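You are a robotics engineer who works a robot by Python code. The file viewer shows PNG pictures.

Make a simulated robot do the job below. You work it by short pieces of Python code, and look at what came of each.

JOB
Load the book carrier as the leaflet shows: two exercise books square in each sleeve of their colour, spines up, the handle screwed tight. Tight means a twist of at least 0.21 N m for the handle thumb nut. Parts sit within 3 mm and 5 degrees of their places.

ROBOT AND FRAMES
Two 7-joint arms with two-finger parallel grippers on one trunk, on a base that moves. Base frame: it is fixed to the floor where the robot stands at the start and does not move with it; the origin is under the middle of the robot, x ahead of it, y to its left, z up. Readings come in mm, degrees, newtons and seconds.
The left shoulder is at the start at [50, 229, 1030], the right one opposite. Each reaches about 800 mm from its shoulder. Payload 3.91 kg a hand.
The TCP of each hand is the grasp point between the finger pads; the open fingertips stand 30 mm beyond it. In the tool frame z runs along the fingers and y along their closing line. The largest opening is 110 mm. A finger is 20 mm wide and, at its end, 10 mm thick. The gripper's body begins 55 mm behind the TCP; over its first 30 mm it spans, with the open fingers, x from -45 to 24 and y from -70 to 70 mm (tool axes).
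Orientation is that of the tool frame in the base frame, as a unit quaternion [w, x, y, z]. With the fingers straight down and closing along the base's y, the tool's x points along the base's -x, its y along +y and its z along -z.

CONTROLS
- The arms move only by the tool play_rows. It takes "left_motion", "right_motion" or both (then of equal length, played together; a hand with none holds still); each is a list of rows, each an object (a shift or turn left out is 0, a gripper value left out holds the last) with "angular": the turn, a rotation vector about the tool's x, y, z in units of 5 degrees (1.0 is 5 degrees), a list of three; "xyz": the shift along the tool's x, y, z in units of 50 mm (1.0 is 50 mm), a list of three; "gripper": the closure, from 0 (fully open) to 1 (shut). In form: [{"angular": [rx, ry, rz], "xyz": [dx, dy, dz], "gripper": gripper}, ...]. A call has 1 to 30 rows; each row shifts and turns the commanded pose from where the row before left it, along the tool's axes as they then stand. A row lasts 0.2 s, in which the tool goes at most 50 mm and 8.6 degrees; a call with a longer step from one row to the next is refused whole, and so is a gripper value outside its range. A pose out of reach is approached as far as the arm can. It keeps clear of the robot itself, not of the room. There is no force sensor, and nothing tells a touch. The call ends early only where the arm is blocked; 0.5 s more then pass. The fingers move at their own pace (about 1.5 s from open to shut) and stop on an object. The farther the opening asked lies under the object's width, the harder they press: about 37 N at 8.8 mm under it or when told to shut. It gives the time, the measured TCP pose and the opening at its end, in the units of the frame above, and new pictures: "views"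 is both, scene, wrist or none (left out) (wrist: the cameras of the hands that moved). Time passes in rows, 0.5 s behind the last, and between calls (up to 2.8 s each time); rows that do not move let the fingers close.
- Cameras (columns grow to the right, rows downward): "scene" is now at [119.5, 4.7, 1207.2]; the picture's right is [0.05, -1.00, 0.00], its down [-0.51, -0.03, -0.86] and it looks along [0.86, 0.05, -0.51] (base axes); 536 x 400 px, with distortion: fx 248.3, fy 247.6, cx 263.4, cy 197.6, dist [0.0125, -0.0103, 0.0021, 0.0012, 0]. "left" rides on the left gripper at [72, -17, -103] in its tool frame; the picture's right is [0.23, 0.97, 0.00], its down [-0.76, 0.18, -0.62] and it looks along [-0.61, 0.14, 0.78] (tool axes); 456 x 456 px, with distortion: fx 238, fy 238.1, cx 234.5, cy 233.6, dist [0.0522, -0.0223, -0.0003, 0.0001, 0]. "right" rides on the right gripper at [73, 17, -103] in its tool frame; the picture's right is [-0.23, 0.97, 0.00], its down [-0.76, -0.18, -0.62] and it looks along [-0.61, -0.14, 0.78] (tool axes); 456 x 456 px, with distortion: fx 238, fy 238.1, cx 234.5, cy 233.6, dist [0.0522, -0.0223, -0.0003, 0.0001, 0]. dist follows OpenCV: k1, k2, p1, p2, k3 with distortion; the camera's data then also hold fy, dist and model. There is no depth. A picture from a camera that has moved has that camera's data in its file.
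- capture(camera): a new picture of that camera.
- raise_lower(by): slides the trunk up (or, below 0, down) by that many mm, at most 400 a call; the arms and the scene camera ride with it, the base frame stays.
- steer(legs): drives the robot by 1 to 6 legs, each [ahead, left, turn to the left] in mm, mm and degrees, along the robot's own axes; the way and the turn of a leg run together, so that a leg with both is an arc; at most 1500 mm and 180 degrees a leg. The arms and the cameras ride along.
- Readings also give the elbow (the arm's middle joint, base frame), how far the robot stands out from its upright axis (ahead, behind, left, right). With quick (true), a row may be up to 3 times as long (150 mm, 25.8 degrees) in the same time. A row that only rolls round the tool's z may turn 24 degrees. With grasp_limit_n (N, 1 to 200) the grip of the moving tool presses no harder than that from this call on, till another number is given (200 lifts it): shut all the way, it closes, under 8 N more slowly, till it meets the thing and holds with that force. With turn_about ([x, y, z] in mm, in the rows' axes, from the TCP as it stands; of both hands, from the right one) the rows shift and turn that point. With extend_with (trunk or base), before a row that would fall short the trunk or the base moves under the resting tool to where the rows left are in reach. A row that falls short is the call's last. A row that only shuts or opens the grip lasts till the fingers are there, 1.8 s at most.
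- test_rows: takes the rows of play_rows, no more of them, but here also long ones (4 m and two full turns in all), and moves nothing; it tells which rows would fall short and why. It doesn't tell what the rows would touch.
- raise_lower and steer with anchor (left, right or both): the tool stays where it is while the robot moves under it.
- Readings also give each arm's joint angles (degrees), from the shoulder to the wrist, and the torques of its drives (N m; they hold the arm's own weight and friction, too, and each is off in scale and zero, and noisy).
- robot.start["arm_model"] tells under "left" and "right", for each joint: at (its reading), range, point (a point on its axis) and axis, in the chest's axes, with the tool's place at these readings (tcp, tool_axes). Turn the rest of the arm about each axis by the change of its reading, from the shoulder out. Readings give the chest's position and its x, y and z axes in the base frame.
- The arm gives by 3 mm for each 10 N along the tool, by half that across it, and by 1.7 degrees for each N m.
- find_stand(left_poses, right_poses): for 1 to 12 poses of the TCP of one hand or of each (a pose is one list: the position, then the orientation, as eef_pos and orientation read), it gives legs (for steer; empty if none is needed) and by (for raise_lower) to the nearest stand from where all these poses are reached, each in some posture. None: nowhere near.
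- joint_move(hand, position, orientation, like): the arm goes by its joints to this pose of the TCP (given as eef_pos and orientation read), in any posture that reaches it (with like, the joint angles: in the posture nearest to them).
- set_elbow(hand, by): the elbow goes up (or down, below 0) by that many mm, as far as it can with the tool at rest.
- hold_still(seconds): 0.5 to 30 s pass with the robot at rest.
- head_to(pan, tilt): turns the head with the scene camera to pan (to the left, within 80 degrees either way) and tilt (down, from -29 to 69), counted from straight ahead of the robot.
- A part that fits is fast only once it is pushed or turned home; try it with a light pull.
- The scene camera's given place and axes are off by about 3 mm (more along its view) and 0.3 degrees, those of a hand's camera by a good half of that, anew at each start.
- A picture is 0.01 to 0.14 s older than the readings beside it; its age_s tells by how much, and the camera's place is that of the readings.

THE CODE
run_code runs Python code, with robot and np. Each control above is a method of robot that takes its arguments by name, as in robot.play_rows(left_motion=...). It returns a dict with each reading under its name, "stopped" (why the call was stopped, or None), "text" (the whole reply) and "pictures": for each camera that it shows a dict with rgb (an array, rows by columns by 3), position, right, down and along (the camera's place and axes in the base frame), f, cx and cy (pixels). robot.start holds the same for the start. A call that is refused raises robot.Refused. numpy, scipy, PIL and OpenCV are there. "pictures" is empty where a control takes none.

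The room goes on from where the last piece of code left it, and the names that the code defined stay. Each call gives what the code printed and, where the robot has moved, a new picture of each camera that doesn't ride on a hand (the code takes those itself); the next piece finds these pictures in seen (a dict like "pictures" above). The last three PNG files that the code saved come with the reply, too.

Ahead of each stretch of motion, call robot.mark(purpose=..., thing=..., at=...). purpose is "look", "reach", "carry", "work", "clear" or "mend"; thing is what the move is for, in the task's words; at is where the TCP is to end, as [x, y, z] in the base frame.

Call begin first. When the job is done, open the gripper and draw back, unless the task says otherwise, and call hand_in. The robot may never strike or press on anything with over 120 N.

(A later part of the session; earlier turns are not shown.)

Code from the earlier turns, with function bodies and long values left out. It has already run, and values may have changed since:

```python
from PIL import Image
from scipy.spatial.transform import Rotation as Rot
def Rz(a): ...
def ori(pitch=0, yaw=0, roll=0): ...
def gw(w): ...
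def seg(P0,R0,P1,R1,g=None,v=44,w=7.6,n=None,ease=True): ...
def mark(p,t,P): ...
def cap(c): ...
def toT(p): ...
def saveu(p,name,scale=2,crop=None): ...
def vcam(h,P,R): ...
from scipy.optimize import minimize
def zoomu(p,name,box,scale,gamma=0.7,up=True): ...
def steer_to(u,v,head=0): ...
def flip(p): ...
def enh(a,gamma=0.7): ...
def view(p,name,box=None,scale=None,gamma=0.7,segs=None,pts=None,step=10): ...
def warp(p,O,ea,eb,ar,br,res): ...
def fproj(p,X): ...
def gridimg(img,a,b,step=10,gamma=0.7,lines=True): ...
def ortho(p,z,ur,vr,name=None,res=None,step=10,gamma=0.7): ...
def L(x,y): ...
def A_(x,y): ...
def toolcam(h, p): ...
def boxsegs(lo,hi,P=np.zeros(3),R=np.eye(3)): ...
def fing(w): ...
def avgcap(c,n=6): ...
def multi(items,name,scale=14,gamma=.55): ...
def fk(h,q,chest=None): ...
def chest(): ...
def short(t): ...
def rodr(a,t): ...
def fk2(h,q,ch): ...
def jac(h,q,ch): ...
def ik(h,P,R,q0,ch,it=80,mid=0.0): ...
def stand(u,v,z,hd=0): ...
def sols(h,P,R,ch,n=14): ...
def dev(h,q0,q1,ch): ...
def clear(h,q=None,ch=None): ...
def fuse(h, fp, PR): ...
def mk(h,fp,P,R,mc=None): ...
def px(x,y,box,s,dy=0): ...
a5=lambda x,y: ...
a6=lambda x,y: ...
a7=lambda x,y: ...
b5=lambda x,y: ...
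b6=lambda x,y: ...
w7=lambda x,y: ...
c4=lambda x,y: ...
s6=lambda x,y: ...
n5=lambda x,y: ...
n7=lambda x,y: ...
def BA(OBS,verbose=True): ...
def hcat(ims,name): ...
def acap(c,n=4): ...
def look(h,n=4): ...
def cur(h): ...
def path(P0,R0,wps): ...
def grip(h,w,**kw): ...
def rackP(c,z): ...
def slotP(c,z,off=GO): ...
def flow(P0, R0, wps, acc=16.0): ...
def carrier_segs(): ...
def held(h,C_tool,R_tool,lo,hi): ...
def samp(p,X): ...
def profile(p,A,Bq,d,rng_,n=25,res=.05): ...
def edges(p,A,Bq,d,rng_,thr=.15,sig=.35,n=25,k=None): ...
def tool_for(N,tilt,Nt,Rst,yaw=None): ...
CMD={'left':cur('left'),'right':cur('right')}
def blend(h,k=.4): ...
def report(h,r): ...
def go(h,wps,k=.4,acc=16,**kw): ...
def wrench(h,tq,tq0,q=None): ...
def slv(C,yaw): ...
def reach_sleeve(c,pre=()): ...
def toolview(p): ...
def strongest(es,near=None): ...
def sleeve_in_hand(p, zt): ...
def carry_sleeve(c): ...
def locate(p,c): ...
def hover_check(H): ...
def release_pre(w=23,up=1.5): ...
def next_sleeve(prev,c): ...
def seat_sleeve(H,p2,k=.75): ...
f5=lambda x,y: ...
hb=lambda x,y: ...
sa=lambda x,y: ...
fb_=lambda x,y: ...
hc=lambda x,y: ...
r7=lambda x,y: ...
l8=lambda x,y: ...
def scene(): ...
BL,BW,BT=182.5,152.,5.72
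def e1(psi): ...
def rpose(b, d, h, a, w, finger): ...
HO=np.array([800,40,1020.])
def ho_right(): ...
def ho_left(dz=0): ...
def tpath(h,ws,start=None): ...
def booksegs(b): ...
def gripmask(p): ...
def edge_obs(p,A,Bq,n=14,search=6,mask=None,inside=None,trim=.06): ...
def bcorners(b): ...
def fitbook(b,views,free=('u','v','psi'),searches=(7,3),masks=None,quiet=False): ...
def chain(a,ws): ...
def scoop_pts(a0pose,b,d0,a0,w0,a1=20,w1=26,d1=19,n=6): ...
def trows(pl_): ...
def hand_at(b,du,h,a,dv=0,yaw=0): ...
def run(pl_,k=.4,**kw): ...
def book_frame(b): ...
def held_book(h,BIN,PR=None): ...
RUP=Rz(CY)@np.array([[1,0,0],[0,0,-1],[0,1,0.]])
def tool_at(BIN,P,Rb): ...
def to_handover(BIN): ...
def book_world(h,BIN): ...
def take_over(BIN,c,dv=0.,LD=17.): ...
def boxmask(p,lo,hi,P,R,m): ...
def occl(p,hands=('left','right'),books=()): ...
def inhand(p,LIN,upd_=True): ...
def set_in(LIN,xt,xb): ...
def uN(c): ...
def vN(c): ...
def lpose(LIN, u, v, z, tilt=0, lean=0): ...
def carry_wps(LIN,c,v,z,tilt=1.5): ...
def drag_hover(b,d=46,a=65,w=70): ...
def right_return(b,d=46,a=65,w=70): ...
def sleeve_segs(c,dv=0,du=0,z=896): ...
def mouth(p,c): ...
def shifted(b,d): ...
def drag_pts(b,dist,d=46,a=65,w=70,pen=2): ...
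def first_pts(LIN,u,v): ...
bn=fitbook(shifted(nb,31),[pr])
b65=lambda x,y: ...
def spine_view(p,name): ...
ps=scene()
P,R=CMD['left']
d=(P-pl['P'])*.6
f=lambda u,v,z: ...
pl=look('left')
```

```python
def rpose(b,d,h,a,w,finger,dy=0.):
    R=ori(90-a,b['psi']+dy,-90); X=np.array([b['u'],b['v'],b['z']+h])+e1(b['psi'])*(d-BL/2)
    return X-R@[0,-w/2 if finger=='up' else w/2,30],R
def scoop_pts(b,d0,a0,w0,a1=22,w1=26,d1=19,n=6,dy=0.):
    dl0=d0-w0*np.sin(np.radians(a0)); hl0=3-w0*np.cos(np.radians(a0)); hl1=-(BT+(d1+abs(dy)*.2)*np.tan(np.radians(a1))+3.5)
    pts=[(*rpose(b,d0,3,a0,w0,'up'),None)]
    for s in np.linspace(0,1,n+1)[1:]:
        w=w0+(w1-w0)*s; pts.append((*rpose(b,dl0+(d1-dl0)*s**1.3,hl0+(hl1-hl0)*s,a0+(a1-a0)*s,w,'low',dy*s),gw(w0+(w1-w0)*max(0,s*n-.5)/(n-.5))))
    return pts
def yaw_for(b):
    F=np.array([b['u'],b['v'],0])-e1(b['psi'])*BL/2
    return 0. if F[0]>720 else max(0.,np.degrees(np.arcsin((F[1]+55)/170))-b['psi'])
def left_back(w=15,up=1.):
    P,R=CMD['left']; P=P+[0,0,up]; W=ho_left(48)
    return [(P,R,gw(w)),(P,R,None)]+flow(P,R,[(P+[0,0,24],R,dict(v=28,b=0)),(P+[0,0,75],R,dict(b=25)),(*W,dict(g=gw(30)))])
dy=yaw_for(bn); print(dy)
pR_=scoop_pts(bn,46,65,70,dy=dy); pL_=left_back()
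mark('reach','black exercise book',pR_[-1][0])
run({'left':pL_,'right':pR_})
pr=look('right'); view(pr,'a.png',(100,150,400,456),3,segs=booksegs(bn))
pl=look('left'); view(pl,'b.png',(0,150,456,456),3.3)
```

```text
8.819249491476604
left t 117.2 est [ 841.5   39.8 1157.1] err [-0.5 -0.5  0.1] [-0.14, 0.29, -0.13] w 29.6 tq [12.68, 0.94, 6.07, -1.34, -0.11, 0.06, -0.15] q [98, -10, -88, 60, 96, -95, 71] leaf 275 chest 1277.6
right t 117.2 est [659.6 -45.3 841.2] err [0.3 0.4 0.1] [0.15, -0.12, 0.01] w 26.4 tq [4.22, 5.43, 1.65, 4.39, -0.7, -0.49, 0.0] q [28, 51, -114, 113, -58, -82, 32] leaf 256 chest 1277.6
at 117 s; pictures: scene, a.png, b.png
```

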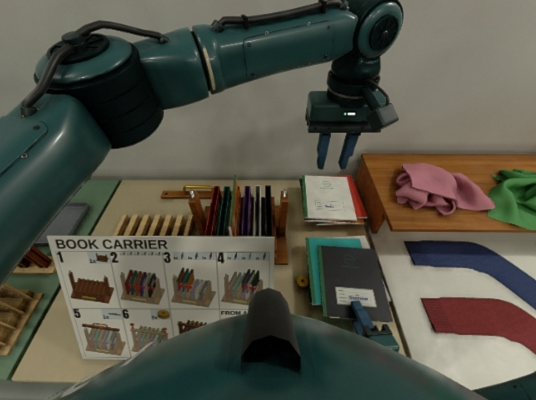

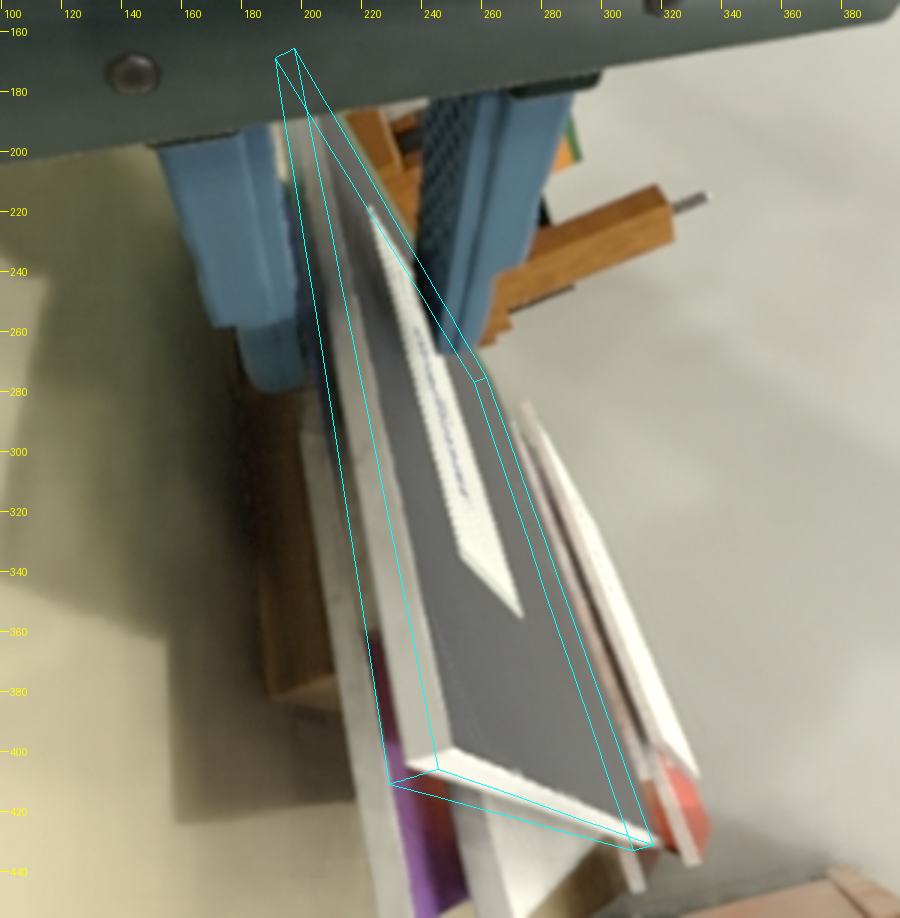

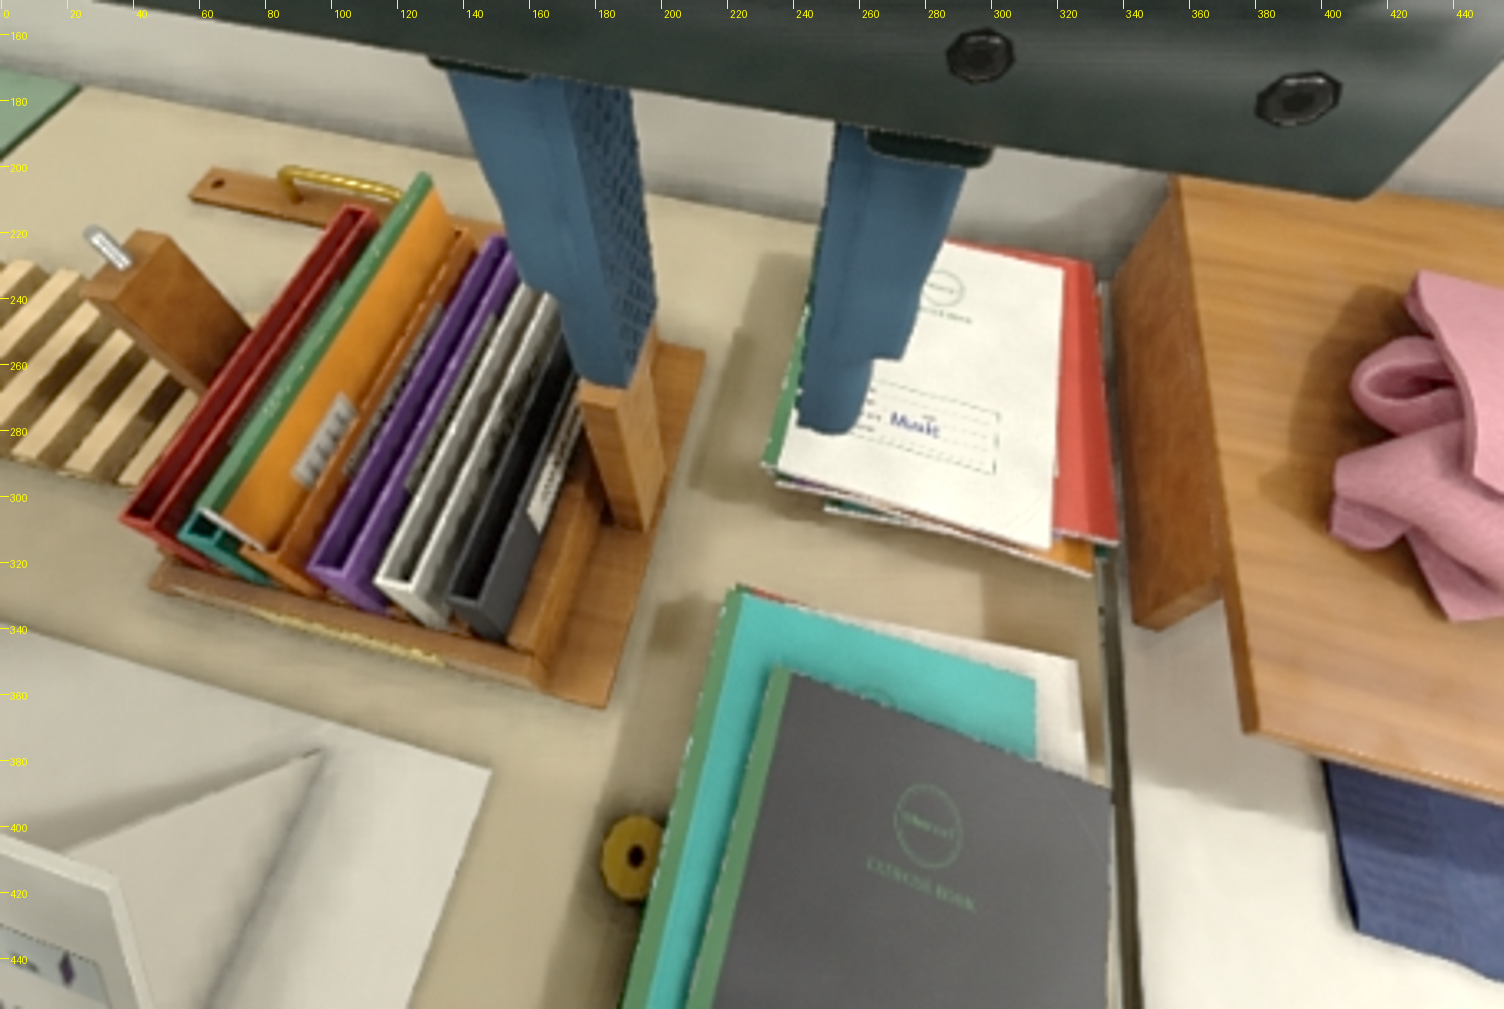

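```python
def bin_for(dy,dep=20.5):
    Rb=np.array([[0,-1,0],[0,0,-1],[1,0,0.]])@Rz(-dy)     # book axes in the right tool frame
    return (np.array([0,0,30.])-dep*Rb[:,0],Rb)
def lift_wps(b,dy,BIN,a1=22):
    H=lambda du,h,a: rpose(b,19+du,h,a,0,'low',dy); Ph,Rh=tool_at(BIN,HO,RUP)
    if b['u']<850:
        w1=H(10,35,a1-6); w2=H(60,max(65,900-b['z']),4); Pm=np.array([Ph[0]-8,w2[0][1]+.2*(Ph[1]-w2[0][1]),975])
    else:
        w1=H(0,45,a1-10); w2=H(-35,max(75,900-b['z']),6); Pm=np.array([Ph[0]+8,w2[0][1]+.2*(Ph[1]-w2[0][1]),975])
    Rm=w2[1]@Rot.from_rotvec(.35*Rot.from_matrix(w2[1].T@Rh).as_rotvec()).as_matrix()
    return [(*w1,dict(b=15,v=28)),(*w2,dict(b=40,v=44)),(Pm,Rm,dict(b=60)),(Ph,Rh,dict(w=8.4))]
def pinch_and_raise(b,dy,a1=22,dep=20.5):
    BIN=bin_for(dy,dep); mark('carry',b['c']+' exercise book',tool_at(BIN,HO,RUP)[0])
    pts=[(*CMD['right'],1.0)]+flow(*CMD['right'],lift_wps(b,dy,BIN,a1))
    run({'right':pts},grasp_limit_n=32)
    ho_views(BIN); return BIN
def ho_views(BIN):
    global pr,pl,ps
    pr=look('right'); pl=look('left'); ps=scene(); sg=held_book('right',BIN); ims=[]
    for p,box,s in ((pr,(170,230,330,456),3.8),(pl,(160,170,280,400),3.8),(ps,(290,120,350,250),6.6)):
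        view(p,'tmp_.jpg',box,s,segs=sg); ims.append(Image.open('tmp_.jpg').copy())
    hcat(ims,'a.png')
print(np.round(bin_for(8.8)[1],2).tolist(), np.round(rpose(bn,0,0,0,0,'low',8.8)[1].T@Rz(bn['psi']),2).tolist())
BIN=pinch_and_raise(bn,dy,dep=19.5)
```

```text
[[0.15, -0.99, 0.0], [0.0, 0.0, -1.0], [0.99, 0.15, 0.0]] [[0.15, -0.99, -0.0], [-0.0, 0.0, -1.0], [0.99, 0.15, -0.0]]
right t 121.4 est [ 788.8   40.2 1015. ] err [-1.   0.3 -0.4] [0.25, 0.05, 0.11] w 5.1 tq [7.46, 1.93, 4.05, 4.97, -1.18, -0.24, 0.03] q [33, 39, -93, 116, -67, -86, 103] leaf 137 chest 1276.2
at 121 s; pictures: scene, a.png
```

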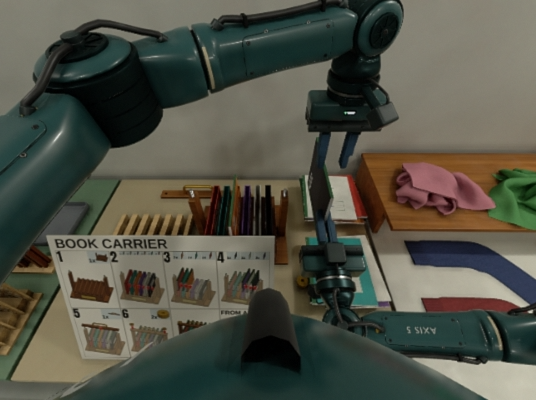

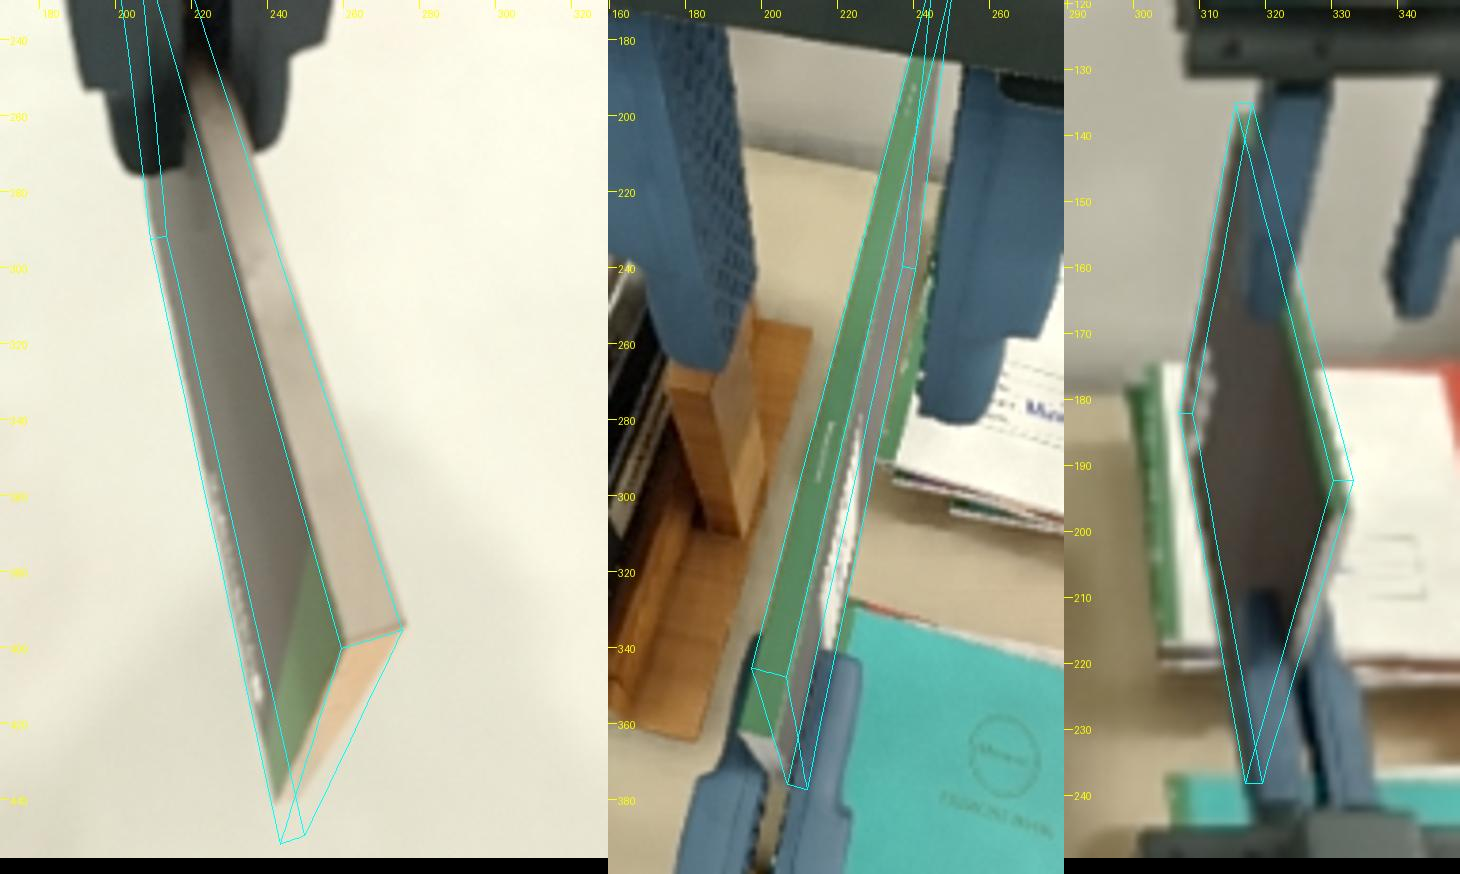

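```python
import itertools
from scipy.ndimage import gaussian_filter
def gradimgs(p,sig):
    a=np.sqrt(np.maximum(p['rgb'].astype(np.float32),0))*16
    return np.stack([gaussian_filter(a,(sig,sig,0),order=(0,1,0)),gaussian_filter(a,(sig,sig,0),order=(1,0,0))],-1)
BLO,BHI=np.array([0,-BW/2,-BT/2]),np.array([BL,BW/2,BT/2])
def box_score(p,G,m,P,R,wshort=5):
    cam=R.T@(p['position']-P); Xs=[];Ds=[];Ws=[]
    for ax in range(3):
        o=[i for i in range(3) if i!=ax]
        for s1,s2 in itertools.product((0,1),(0,1)):
            X=np.zeros(3); vis=False
            for i,s_ in zip(o,(s1,s2)):
                X[i]=(BLO,BHI)[s_][i]; vis|=(cam[i]>X[i]) if s_ else (cam[i]<X[i])
            if not vis: continue
            n=3 if ax==2 else 16; t=np.linspace(.28,.72,n) if ax==2 else np.linspace(.03,.97,n); XX=np.tile(X,(n,1)); XX[:,ax]=BLO[ax]+t*(BHI[ax]-BLO[ax])
            Xs.append(XX);Ds.append(np.tile(np.eye(3)[ax],(n,1)));Ws.append(np.full(n,wshort if ax==2 and 'h' in p else 1.))
    X=np.vstack(Xs)@R.T+P; D=np.vstack(Ds)@R.T; W=np.concatenate(Ws); uv=fproj(p,np.vstack([X,X+D*.5])); n=len(X); tg=uv[n:]-uv[:n]; uv=uv[:n]; tg/=np.linalg.norm(tg,axis=1)[:,None]+1e-9
    Hh,Ww=m.shape; ok=(uv[:,0]>1)&(uv[:,0]<Ww-2)&(uv[:,1]>1)&(uv[:,1]<Hh-2); uv,tg,W=uv[ok],tg[ok],W[ok]
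    x0=uv[:,0].astype(int);y0=uv[:,1].astype(int); W=W*~m[y0,x0]; fx=(uv[:,0]-x0)[:,None,None];fy=(uv[:,1]-y0)[:,None,None]
    g=G[y0,x0]*(1-fx)*(1-fy)+G[y0,x0+1]*fx*(1-fy)+G[y0+1,x0]*(1-fx)*fy+G[y0+1,x0+1]*fx*fy
    gn=np.linalg.norm(g[...,0]*-tg[:,1:2]+g[...,1]*tg[:,0:1],axis=1); return (np.sqrt(gn)*W).sum()
def moved(IN,x): return (IN[0]+IN[1]@[x[0],x[1],0],IN[1]@Rz(x[2]))
def fit_held(h,IN,views,rng_=(9,6,6),step=(1.5,2,1),masks=None):
    P,R=cur(h); masks=masks or [gripmask(p) if 'h' in p else np.zeros(p['rgb'].shape[:2],bool) for p in views]
    def mk_(sig):
        Gs=[gradimgs(p,sig) for p in views]
        def sc(x):
            M=moved(IN,x); Pw,Rw=P+R@M[0],R@M[1]; s_=0
            for p,G,m in zip(views,Gs,masks):
                d=np.zeros(3) if p.get('h')==h or len(x)<4 else Rw@[0,0,x[3] if 'h' in p else x[4]]
                s_+=box_score(p,G,m,Pw+d,Rw)
            return -s_
        return sc
    sc=mk_(1.3); grid=list(itertools.product(*[np.arange(-r_,r_+.01,s_) for r_,s_ in zip(rng_,step)])); vals=[sc(x) for x in grid]
    sc2=mk_(.8); best=None
    for i in np.argsort(vals)[:3]:
        x0=np.array(list(grid[i])+[0,0]); res=minimize(sc2,x0,method='Nelder-Mead',options=dict(initial_simplex=np.vstack([x0,x0+np.diag([1,1,.6,.8,.8])]),xatol=.05,fatol=.2))
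        if best is None or res.fun<best.fun: best=res
    print('   held fit: along, up, turn, side(other hand), side(scene)',np.round(best.x,2).tolist()); return moved(IN,best.x),best.x
import time; t0_=time.time()
BIN2,x=fit_held('right',BIN,[pr,pl,ps]); print(time.time()-t0_)
ho_views(BIN2)
```

```text
held fit: along, up, turn, side(other hand), side(scene) [-5.51, -0.56, 2.09, -0.12, -0.92]
3.337510347366333
at 121 s; pictures: a.png
```

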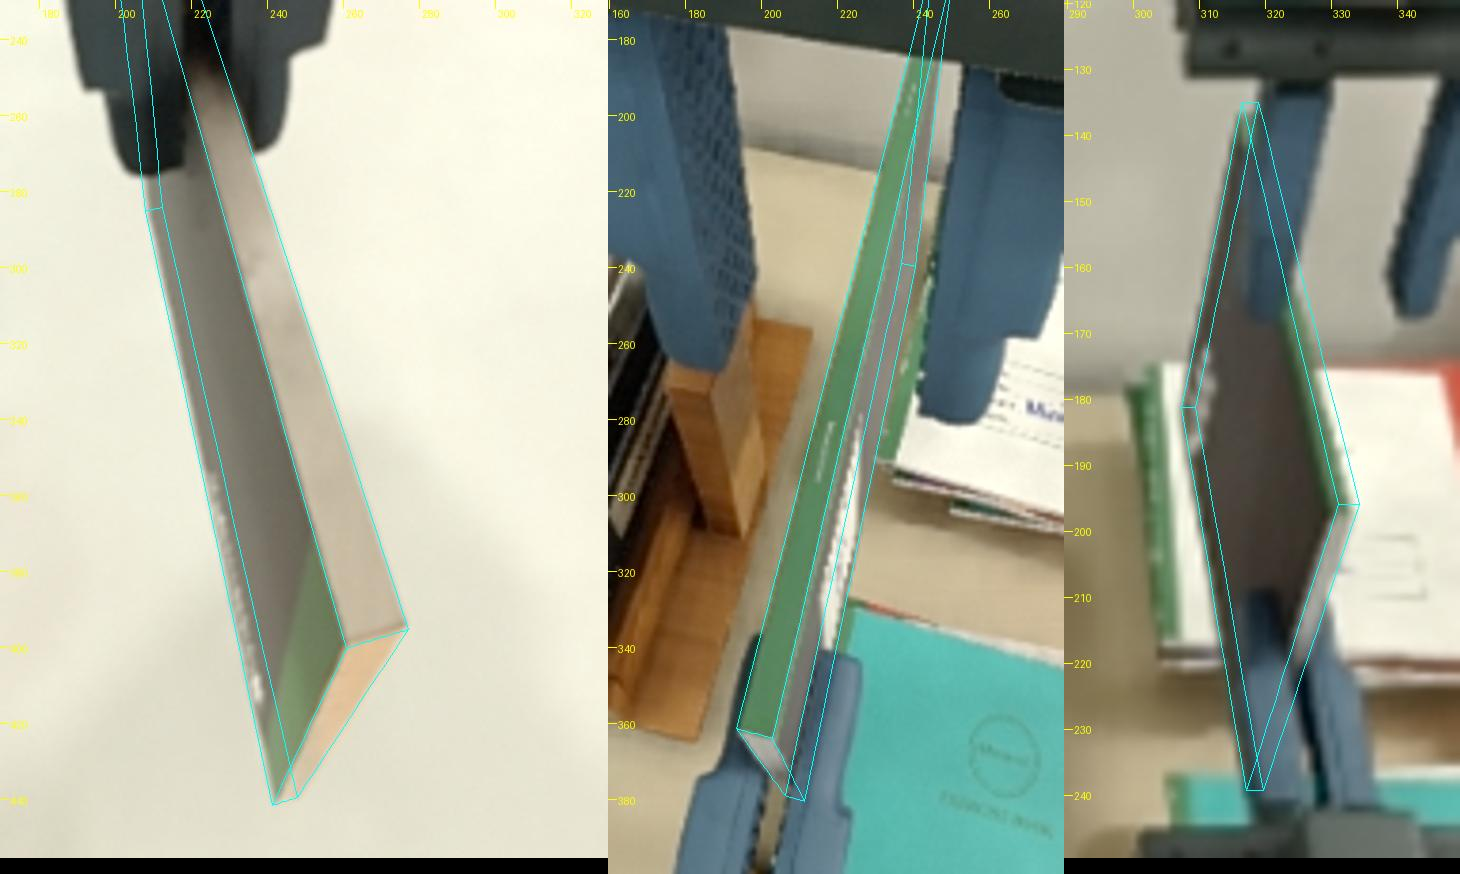

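```python
def fit_left(LIN,p):
    et,eb=inhand(p,LIN); xt=max(et,key=lambda e:e[1])[0]; x0=LIN[0][0]+LIN[1][0,1]*-BW/2+(xt-(LIN[0][0]+LIN[1][0,1]*BW/2))
    c=[e for e in eb if e[1]<0 and abs(e[0]-x0)<2.5]; xb=min(c,key=lambda e:e[1])[0]-.25 if c else x0
    print('   top',xt,'bottom',round(xb,2),'expected',round(x0,2)); return set_in(LIN,xt,xb)
def next_fit(nb,LIN):
    global pl,ps
    pl=look('left'); ps=scene(); hbk=[book_world('left',LIN)]
    return fitbook(nb,[pl,ps],masks=[occl(pl,books=hbk),occl(ps,books=hbk)])
BIN=BIN2
LIN=take_over(BIN,'black')
nb=next_fit(dict(u=783,v=-22,psi=-1.5,z=830.1,c='teal'),LIN)
inhand(pl,LIN)
view(pl,'a.png',(150,250,400,456),4,segs=booksegs(nb)+held_book('left',LIN)); view(ps,'b.png',(280,200,420,330),6,segs=booksegs(nb))
```

```text
left t 122.6 est [ 831.7   38.5 1109.1] err [-0.6 -1.6 -0.4] [-0.16, -0.06, 0.11] w 29.6 tq [11.86, 0.27, 6.28, -1.28, -0.13, 0.07, -0.11] q [95, -9, -92, 66, 93, -89, 76] leaf 254 chest 1275.0
left grip 4.7 t 123.7 None
right grip 30.0 t 124.5 None
book in left hand [41.1  2.1 89.8] turn 0.08
book {'u': 783.02, 'v': -26.48, 'psi': -1.42, 'z': 830.1, 'c': 'teal'} edges [(8, -0.02), (9, -0.0), (0, 0.0), (0, 0.0)] mad 0.07
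   book corners in hand: model 41.1 top [(42.15, 101)] bottom [(38.35, 11), (42.3, -36)]
at 125 s; pictures: scene, a.png, b.png
```

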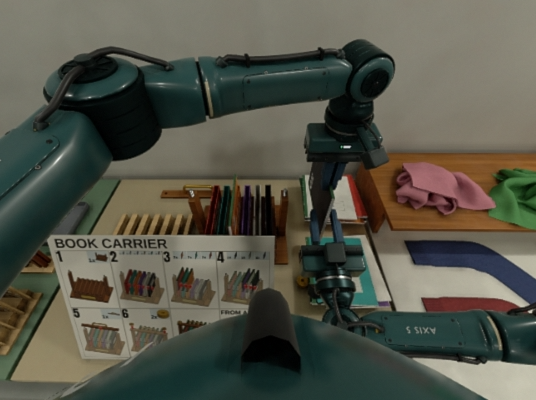

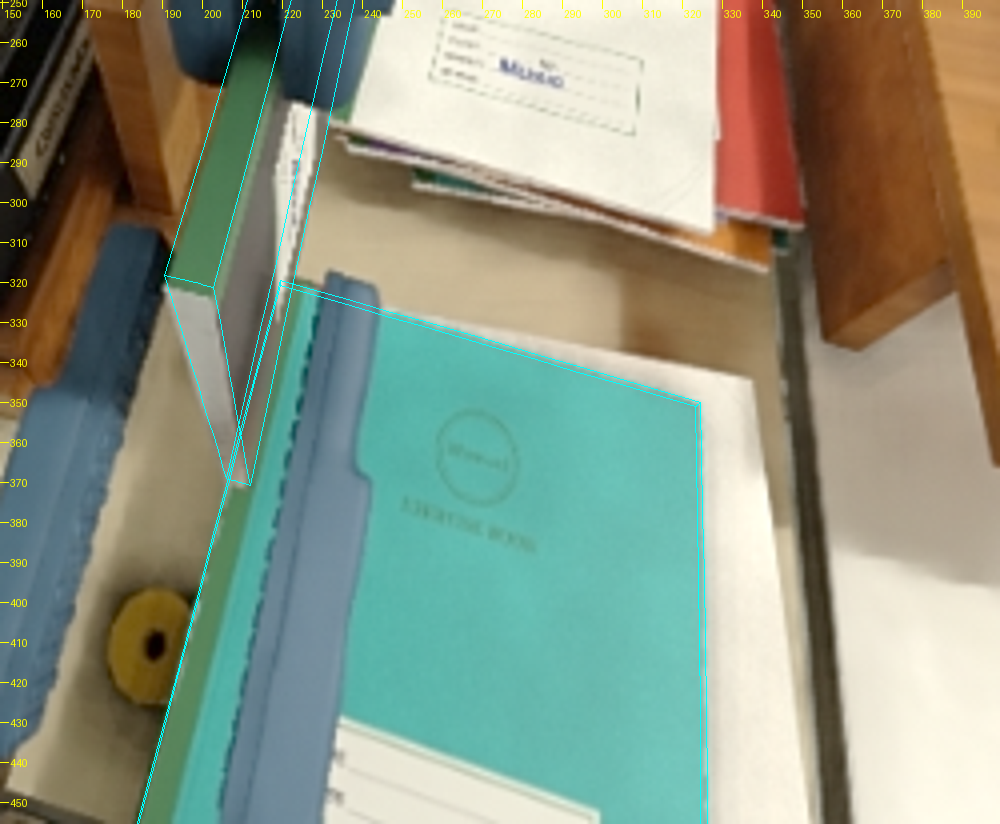

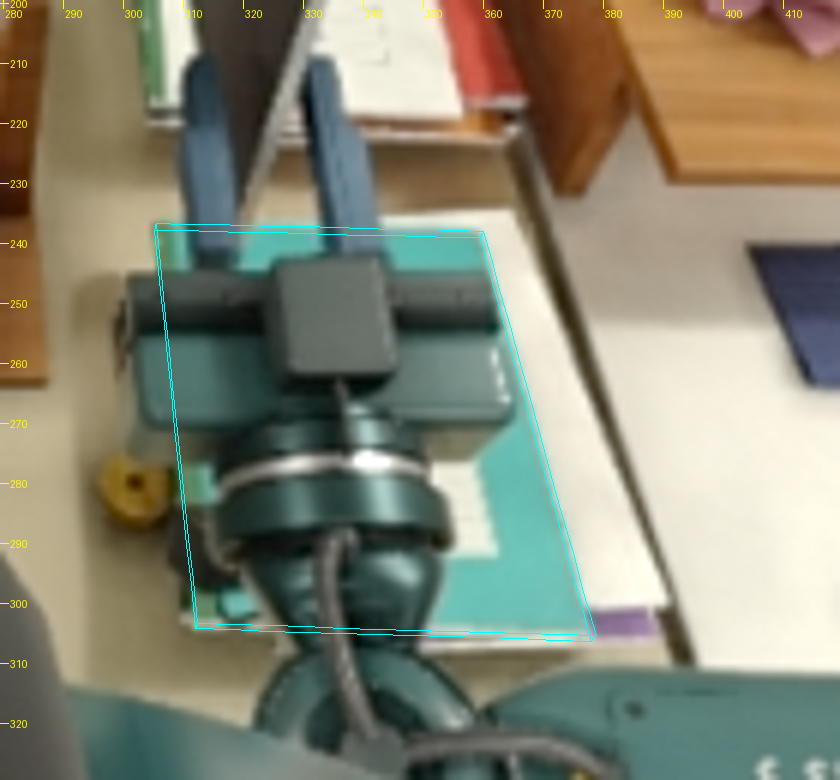

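```python
LIN=fit_left(LIN,pl)
def carry_wps(LIN,c,v,z,tilt=4,du=6):
    P,R=CMD['left']; w=lpose(LIN,uN(c)+du,v,z,tilt); zt=lpose(LIN,0,0,996)[0][2]
    return [(np.array([max(w[0][0],P[0]+24),P[1],zt]),R,dict(b=18,v=36)),(np.array([w[0][0],w[0][1],zt]),w[1],dict(b=14)),(w[0],w[1],dict(v=40))]
def hover_views(c,LIN,nb=None):
    global pl,pr
    pl=look('left'); L2=fit_left(LIN,pl); m=mouth(pl,c); ims=[]
    view(pl,'tmp_.jpg',(165,300,265,400),8,segs=held_book('left',L2)+sleeve_segs(c)); ims.append(Image.open('tmp_.jpg').copy())
    if nb is not None:
        pr=look('right'); nb2=fitbook(nb,[pr],('u','v','psi','z')); view(pr,'tmp_.jpg',(130,150,456,456),2.6,segs=booksegs(nb2)); ims.append(Image.open('tmp_.jpg').copy())
    else: nb2=None
    hcat(ims,'a.png'); P,R=book_world('left',L2); print('   near bottom corner',P-R@[0,BW/2,0]); return L2,nb2
mark('carry','black exercise book',lpose(LIN,uN('black')+2,vN('black')+3,794)[0])
run({'left':flow(*CMD['left'],carry_wps(LIN,'black',vN('black')+.5,906)),'right':right_return(nb)})
LIN,nb=hover_views('black',LIN,nb)
```

```text
book corners in hand: model 41.1 top [(42.15, 101)] bottom [(38.35, 11), (42.3, -36)]
   top 42.15 bottom 42.05 expected 42.37
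left t 128.9 est [ 866.   150.8 1074.4] err [-0.7 -1.2  0.1] [0.01, 0.14, 0.05] w 4.7 tq [13.54, -0.66, 7.08, -1.06, -0.16, 0.09, -0.11] q [91, 10, -94, 81, 88, -86, 71] leaf 233 chest 1276.5
right t 128.9 est [692.5 -24.1 853.1] err [-0.9  0.1 -1.4] [-0.12, 0.14, 0.13] w 70.1 tq [8.15, 2.66, 3.81, 3.85, -0.25, -0.25, 0.06] q [59, 50, -116, 125, 15, -70, 13] leaf 193 chest 1276.5
   book corners in hand: model 42.1 top [(42.1, 143), (44.5, -43)] bottom [(36.65, 18), (42.4, -95), (46.65, 31)]
   top 42.1 bottom 42.15 expected 42.0
   mouth (model v 151.3 u 830.2): across [(140.22, -17), (141.57, 17), (145.37, -24), (148.62, 11), (151.52, -7), (154.62, -11), (158.57, 10), (160.77, -14)] right rim [(140.07, -12), (141.57, 15), (145.52, -19), (148.42, 43)] near wall [(829.97, 16), (831.97, -34)]
book {'u': 784.41, 'v': -23.58, 'psi': -1.6, 'z': 830.96, 'c': 'teal'} edges [(14, -0.02), (14, -0.01), (0, 0.0), (11, -0.1)] mad 0.16
   near bottom corner [835.  150.5 906.2]
at 129 s; pictures: scene, a.png
```

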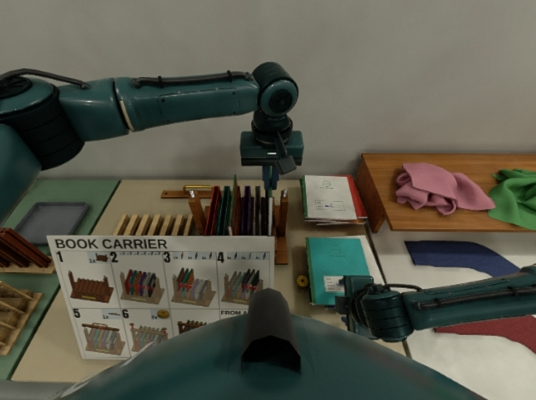

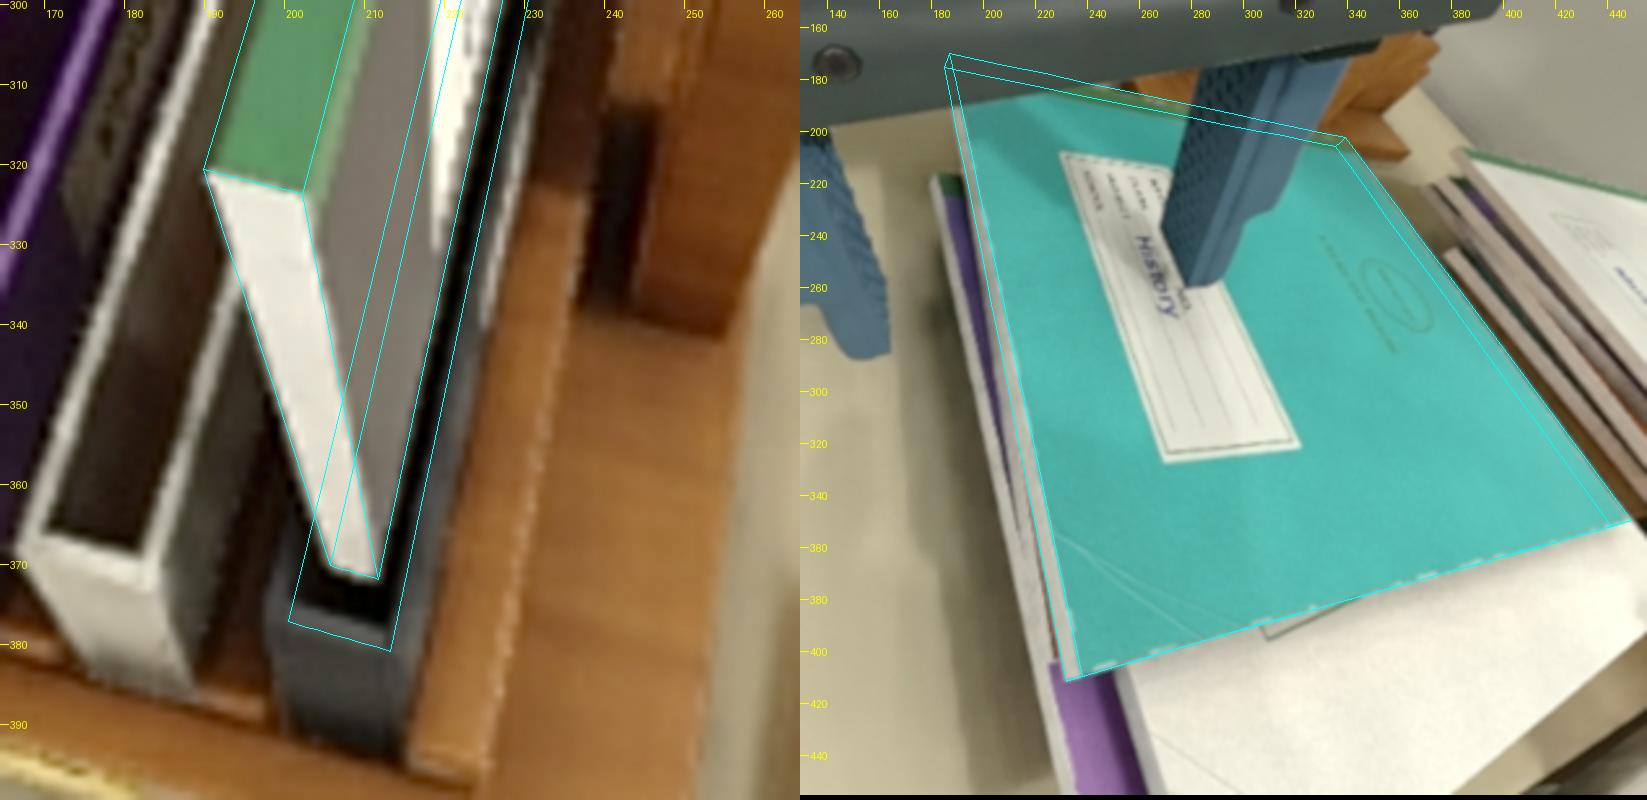

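```python
import inspect
print(LIN, nb)
print(cur('left'),cur('right'))
print(CMD)
```

```text
[array([42.1,  0. , 89.8]), array([[-1., -0., -0.],
       [ 0.,  0., -1.],
       [ 0., -1., -0.]])] {'u': 784.4092099669526, 'v': -23.57979235436755, 'psi': -1.5963817598397265, 'z': 830.9561974351909, 'c': 'teal'}
(array([ 866. ,  150.8, 1074.4]), array([[-1. , -0. ,  0.1],
       [-0. ,  1. ,  0. ],
       [-0.1,  0. , -1. ]])) (array([692.5, -24.1, 853.1]), array([[-0. , -0.9,  0.4],
       [-1. ,  0. , -0. ],
       [ 0. , -0.4, -0.9]]))
{'left': (array([ 866.4,  151.5, 1074.3]), array([[-1. , -0. ,  0.1],
       [-0. ,  1. ,  0. ],
       [-0.1,  0. , -1. ]])), 'right': (array([693. , -24.2, 853.9]), array([[-0. , -0.9,  0.4],
       [-1. ,  0. , -0. ],
       [ 0. , -0.4, -0.9]]))}
at 129 s; pictures: none, as the robot has not moved
```

```python
def first_pts(LIN,u,v):
    return chain(CMD['left'],[(lpose(LIN,u+4.2,v,897,4),1),(lpose(LIN,u+4.2,v,888.5,4),1),(lpose(LIN,u-1.3,v,887.5,4),1),(lpose(LIN,u-1.3,v,886,.6),2),(lpose(LIN,u+1.0,v+.5,876,.3),1),(lpose(LIN,u+1.2,v+2.8,852,0),1),(lpose(LIN,u+1.2,v+4.2,803,0),2),(lpose(LIN,u+1.2,v+4.2,793.2,0),1)])
CMD['left']=(pl['P'],pl['R']); CMD['right']=(pr['P'],pr['R'])
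pts=first_pts(LIN,832.0,152.2)
mark('carry','black exercise book',pts[-1][0])
nb['z']=830.5
dp=drag_pts(nb,28)
r=run({'left':pts[:6],'right':dp},grasp_limit_n=10,k=0)
pl=look('left'); L2=fit_left(LIN,pl); pr=look('right'); ps=scene()
bn=fitbook(shifted(nb,28),[pr])
ims=[]
view(pl,'tmp_.jpg',(130,200,330,456),3.5,segs=held_book('left',L2)+sleeve_segs('black')); ims.append(Image.open('tmp_.jpg').copy())
view(pr,'tmp_.jpg',(130,150,456,456),2.6,segs=booksegs(bn)); ims.append(Image.open('tmp_.jpg').copy())
hcat(ims,'a.png')
view(ps,'b.png',(200,90,400,290),5,segs=held_book('left',L2)+sleeve_segs('black'))
print(r['left_grip_width'])
```

```text
left t 130.5 est [ 874.6  152.7 1042.3] err [ 0.4 -0.3  0.3] [-0.17, -0.16, -0.09] w 5.0 tq [13.32, -0.14, 7.04, -0.84, -0.21, 0.2, -0.1] q [88, 9, -96, 75, 89, -84, 66] leaf 213 chest 1274.3
right t 130.5 est [667.5 -19.8 843.7] err [0.7 0.5 2.8] [0.01, -0.75, -0.13] w 70.5 tq [4.85, 2.34, 1.54, 3.04, 0.43, 0.14, 0.05] q [57, 48, -118, 127, 9, -73, 17] leaf 197 chest 1274.3
   book corners in hand: model 42.1 top [(42.12, 156), (44.12, -34), (45.97, -37)] bottom [(35.92, 7), (38.62, -27), (41.42, -7), (42.92, 16), (45.02, -11), (48.12, -4)]
   top 42.12 bottom 41.17 expected 42.17
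book {'u': 756.79, 'v': -22.35, 'psi': -1.54, 'z': 830.5, 'c': 'teal'} edges [(13, -0.01), (14, 0.19), (1, 0.3), (10, 0.04)] mad 0.19
5.0
at 131 s; pictures: scene, a.png, b.png
```

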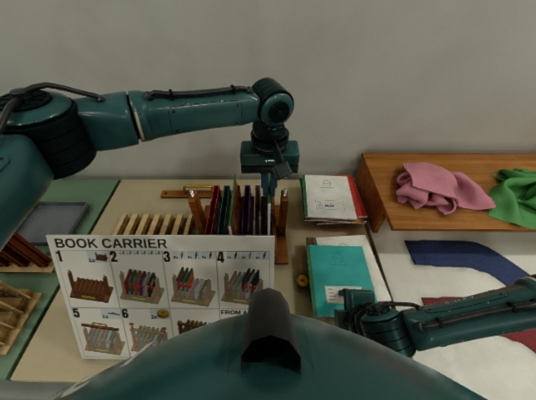

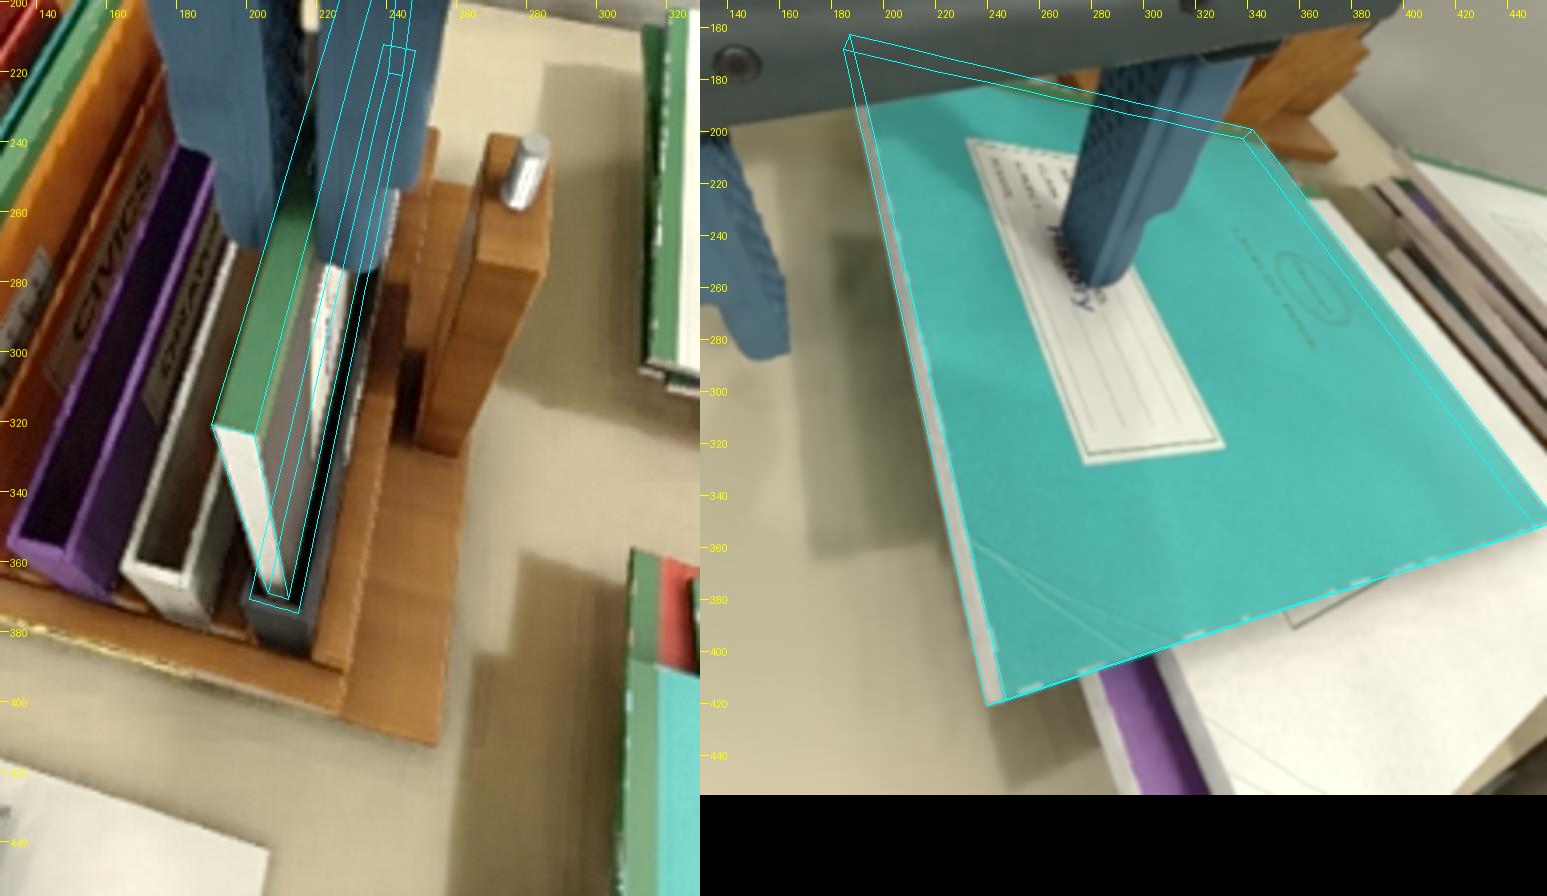

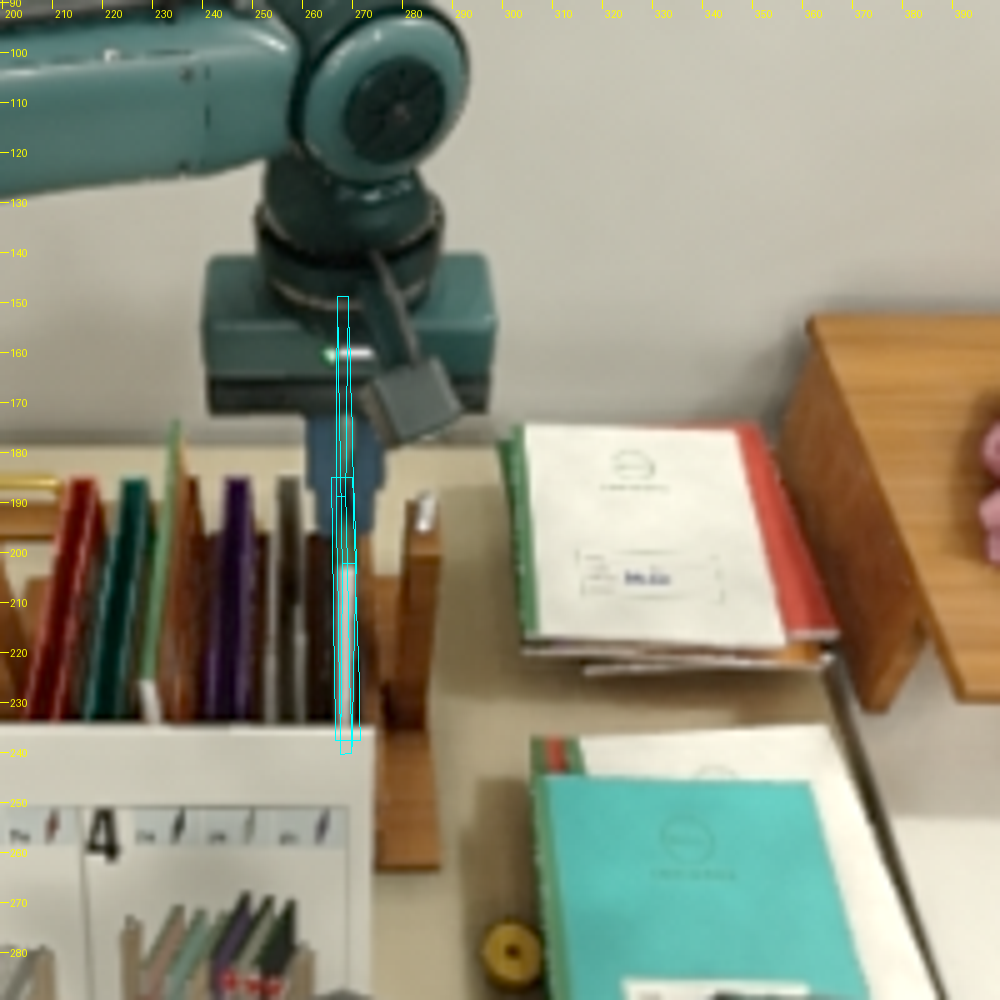

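```python
def left_back_from(P,R,w=15,up=1.):
    P=P+[0,0,up]; W=ho_left(48)
    return [(P,R,gw(w)),(P,R,None)]+flow(P,R,[(P+[0,0,24],R,dict(v=28,b=0)),(P+[0,0,75],R,dict(b=25)),(*W,dict(g=gw(30)))])
dy=yaw_for(bn); print('dy',dy)
sp=scoop_pts(bn,46,65,70,dy=dy)
r=run({'left':pts[6:],'right':sp},grasp_limit_n=10,k=0)
pl=look('left'); L2=fit_left(LIN,pl); pr=look('right'); ps=scene()
b2=fitbook(bn,[pr])
ims=[]
view(pl,'tmp_.jpg',(130,200,330,456),3.5,segs=held_book('left',L2)+sleeve_segs('black')); ims.append(Image.open('tmp_.jpg').copy())
view(pr,'tmp_.jpg',(130,150,456,456),2.6,segs=booksegs(bn)); ims.append(Image.open('tmp_.jpg').copy())
hcat(ims,'a.png')
P,R=book_world('left',L2); print(P-R@[0,BW/2,0])
```

```text
dy 13.451230613524169
left t 132.6 est [876.2 156.8 963.9] err [0.9 0.  4.9] [-0.24, -0.65, -0.13] w 5.1 tq [9.7, -1.35, 3.85, -0.69, -0.05, 0.04, -0.11] q [80, 8, -98, 70, 83, -77, 65] leaf 158 chest 1276.9
right t 132.6 est [662.8 -25.3 837.4] err [ 0.7 -0.1  1.6] [0.11, -0.21, -0.27] w 44.7 tq [4.7, 4.56, 1.82, 4.3, -0.62, -0.46, -0.02] q [36, 49, -122, 112, -59, -80, 33] leaf 253 chest 1276.9
   book corners in hand: model 42.1 top [(41.92, 128), (46.07, -39)] bottom [(43.42, -8), (48.27, 13)]
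   top 41.92 bottom 43.17 expected 41.97
book {'u': 762.96, 'v': -20.99, 'psi': -1.48, 'z': 830.5, 'c': 'teal'} edges [(14, -0.06), (14, -1.16), (8, -1.65), (11, -0.11)] mad 0.93
[835.  155.8 797.6]
at 133 s; pictures: scene, a.png
```

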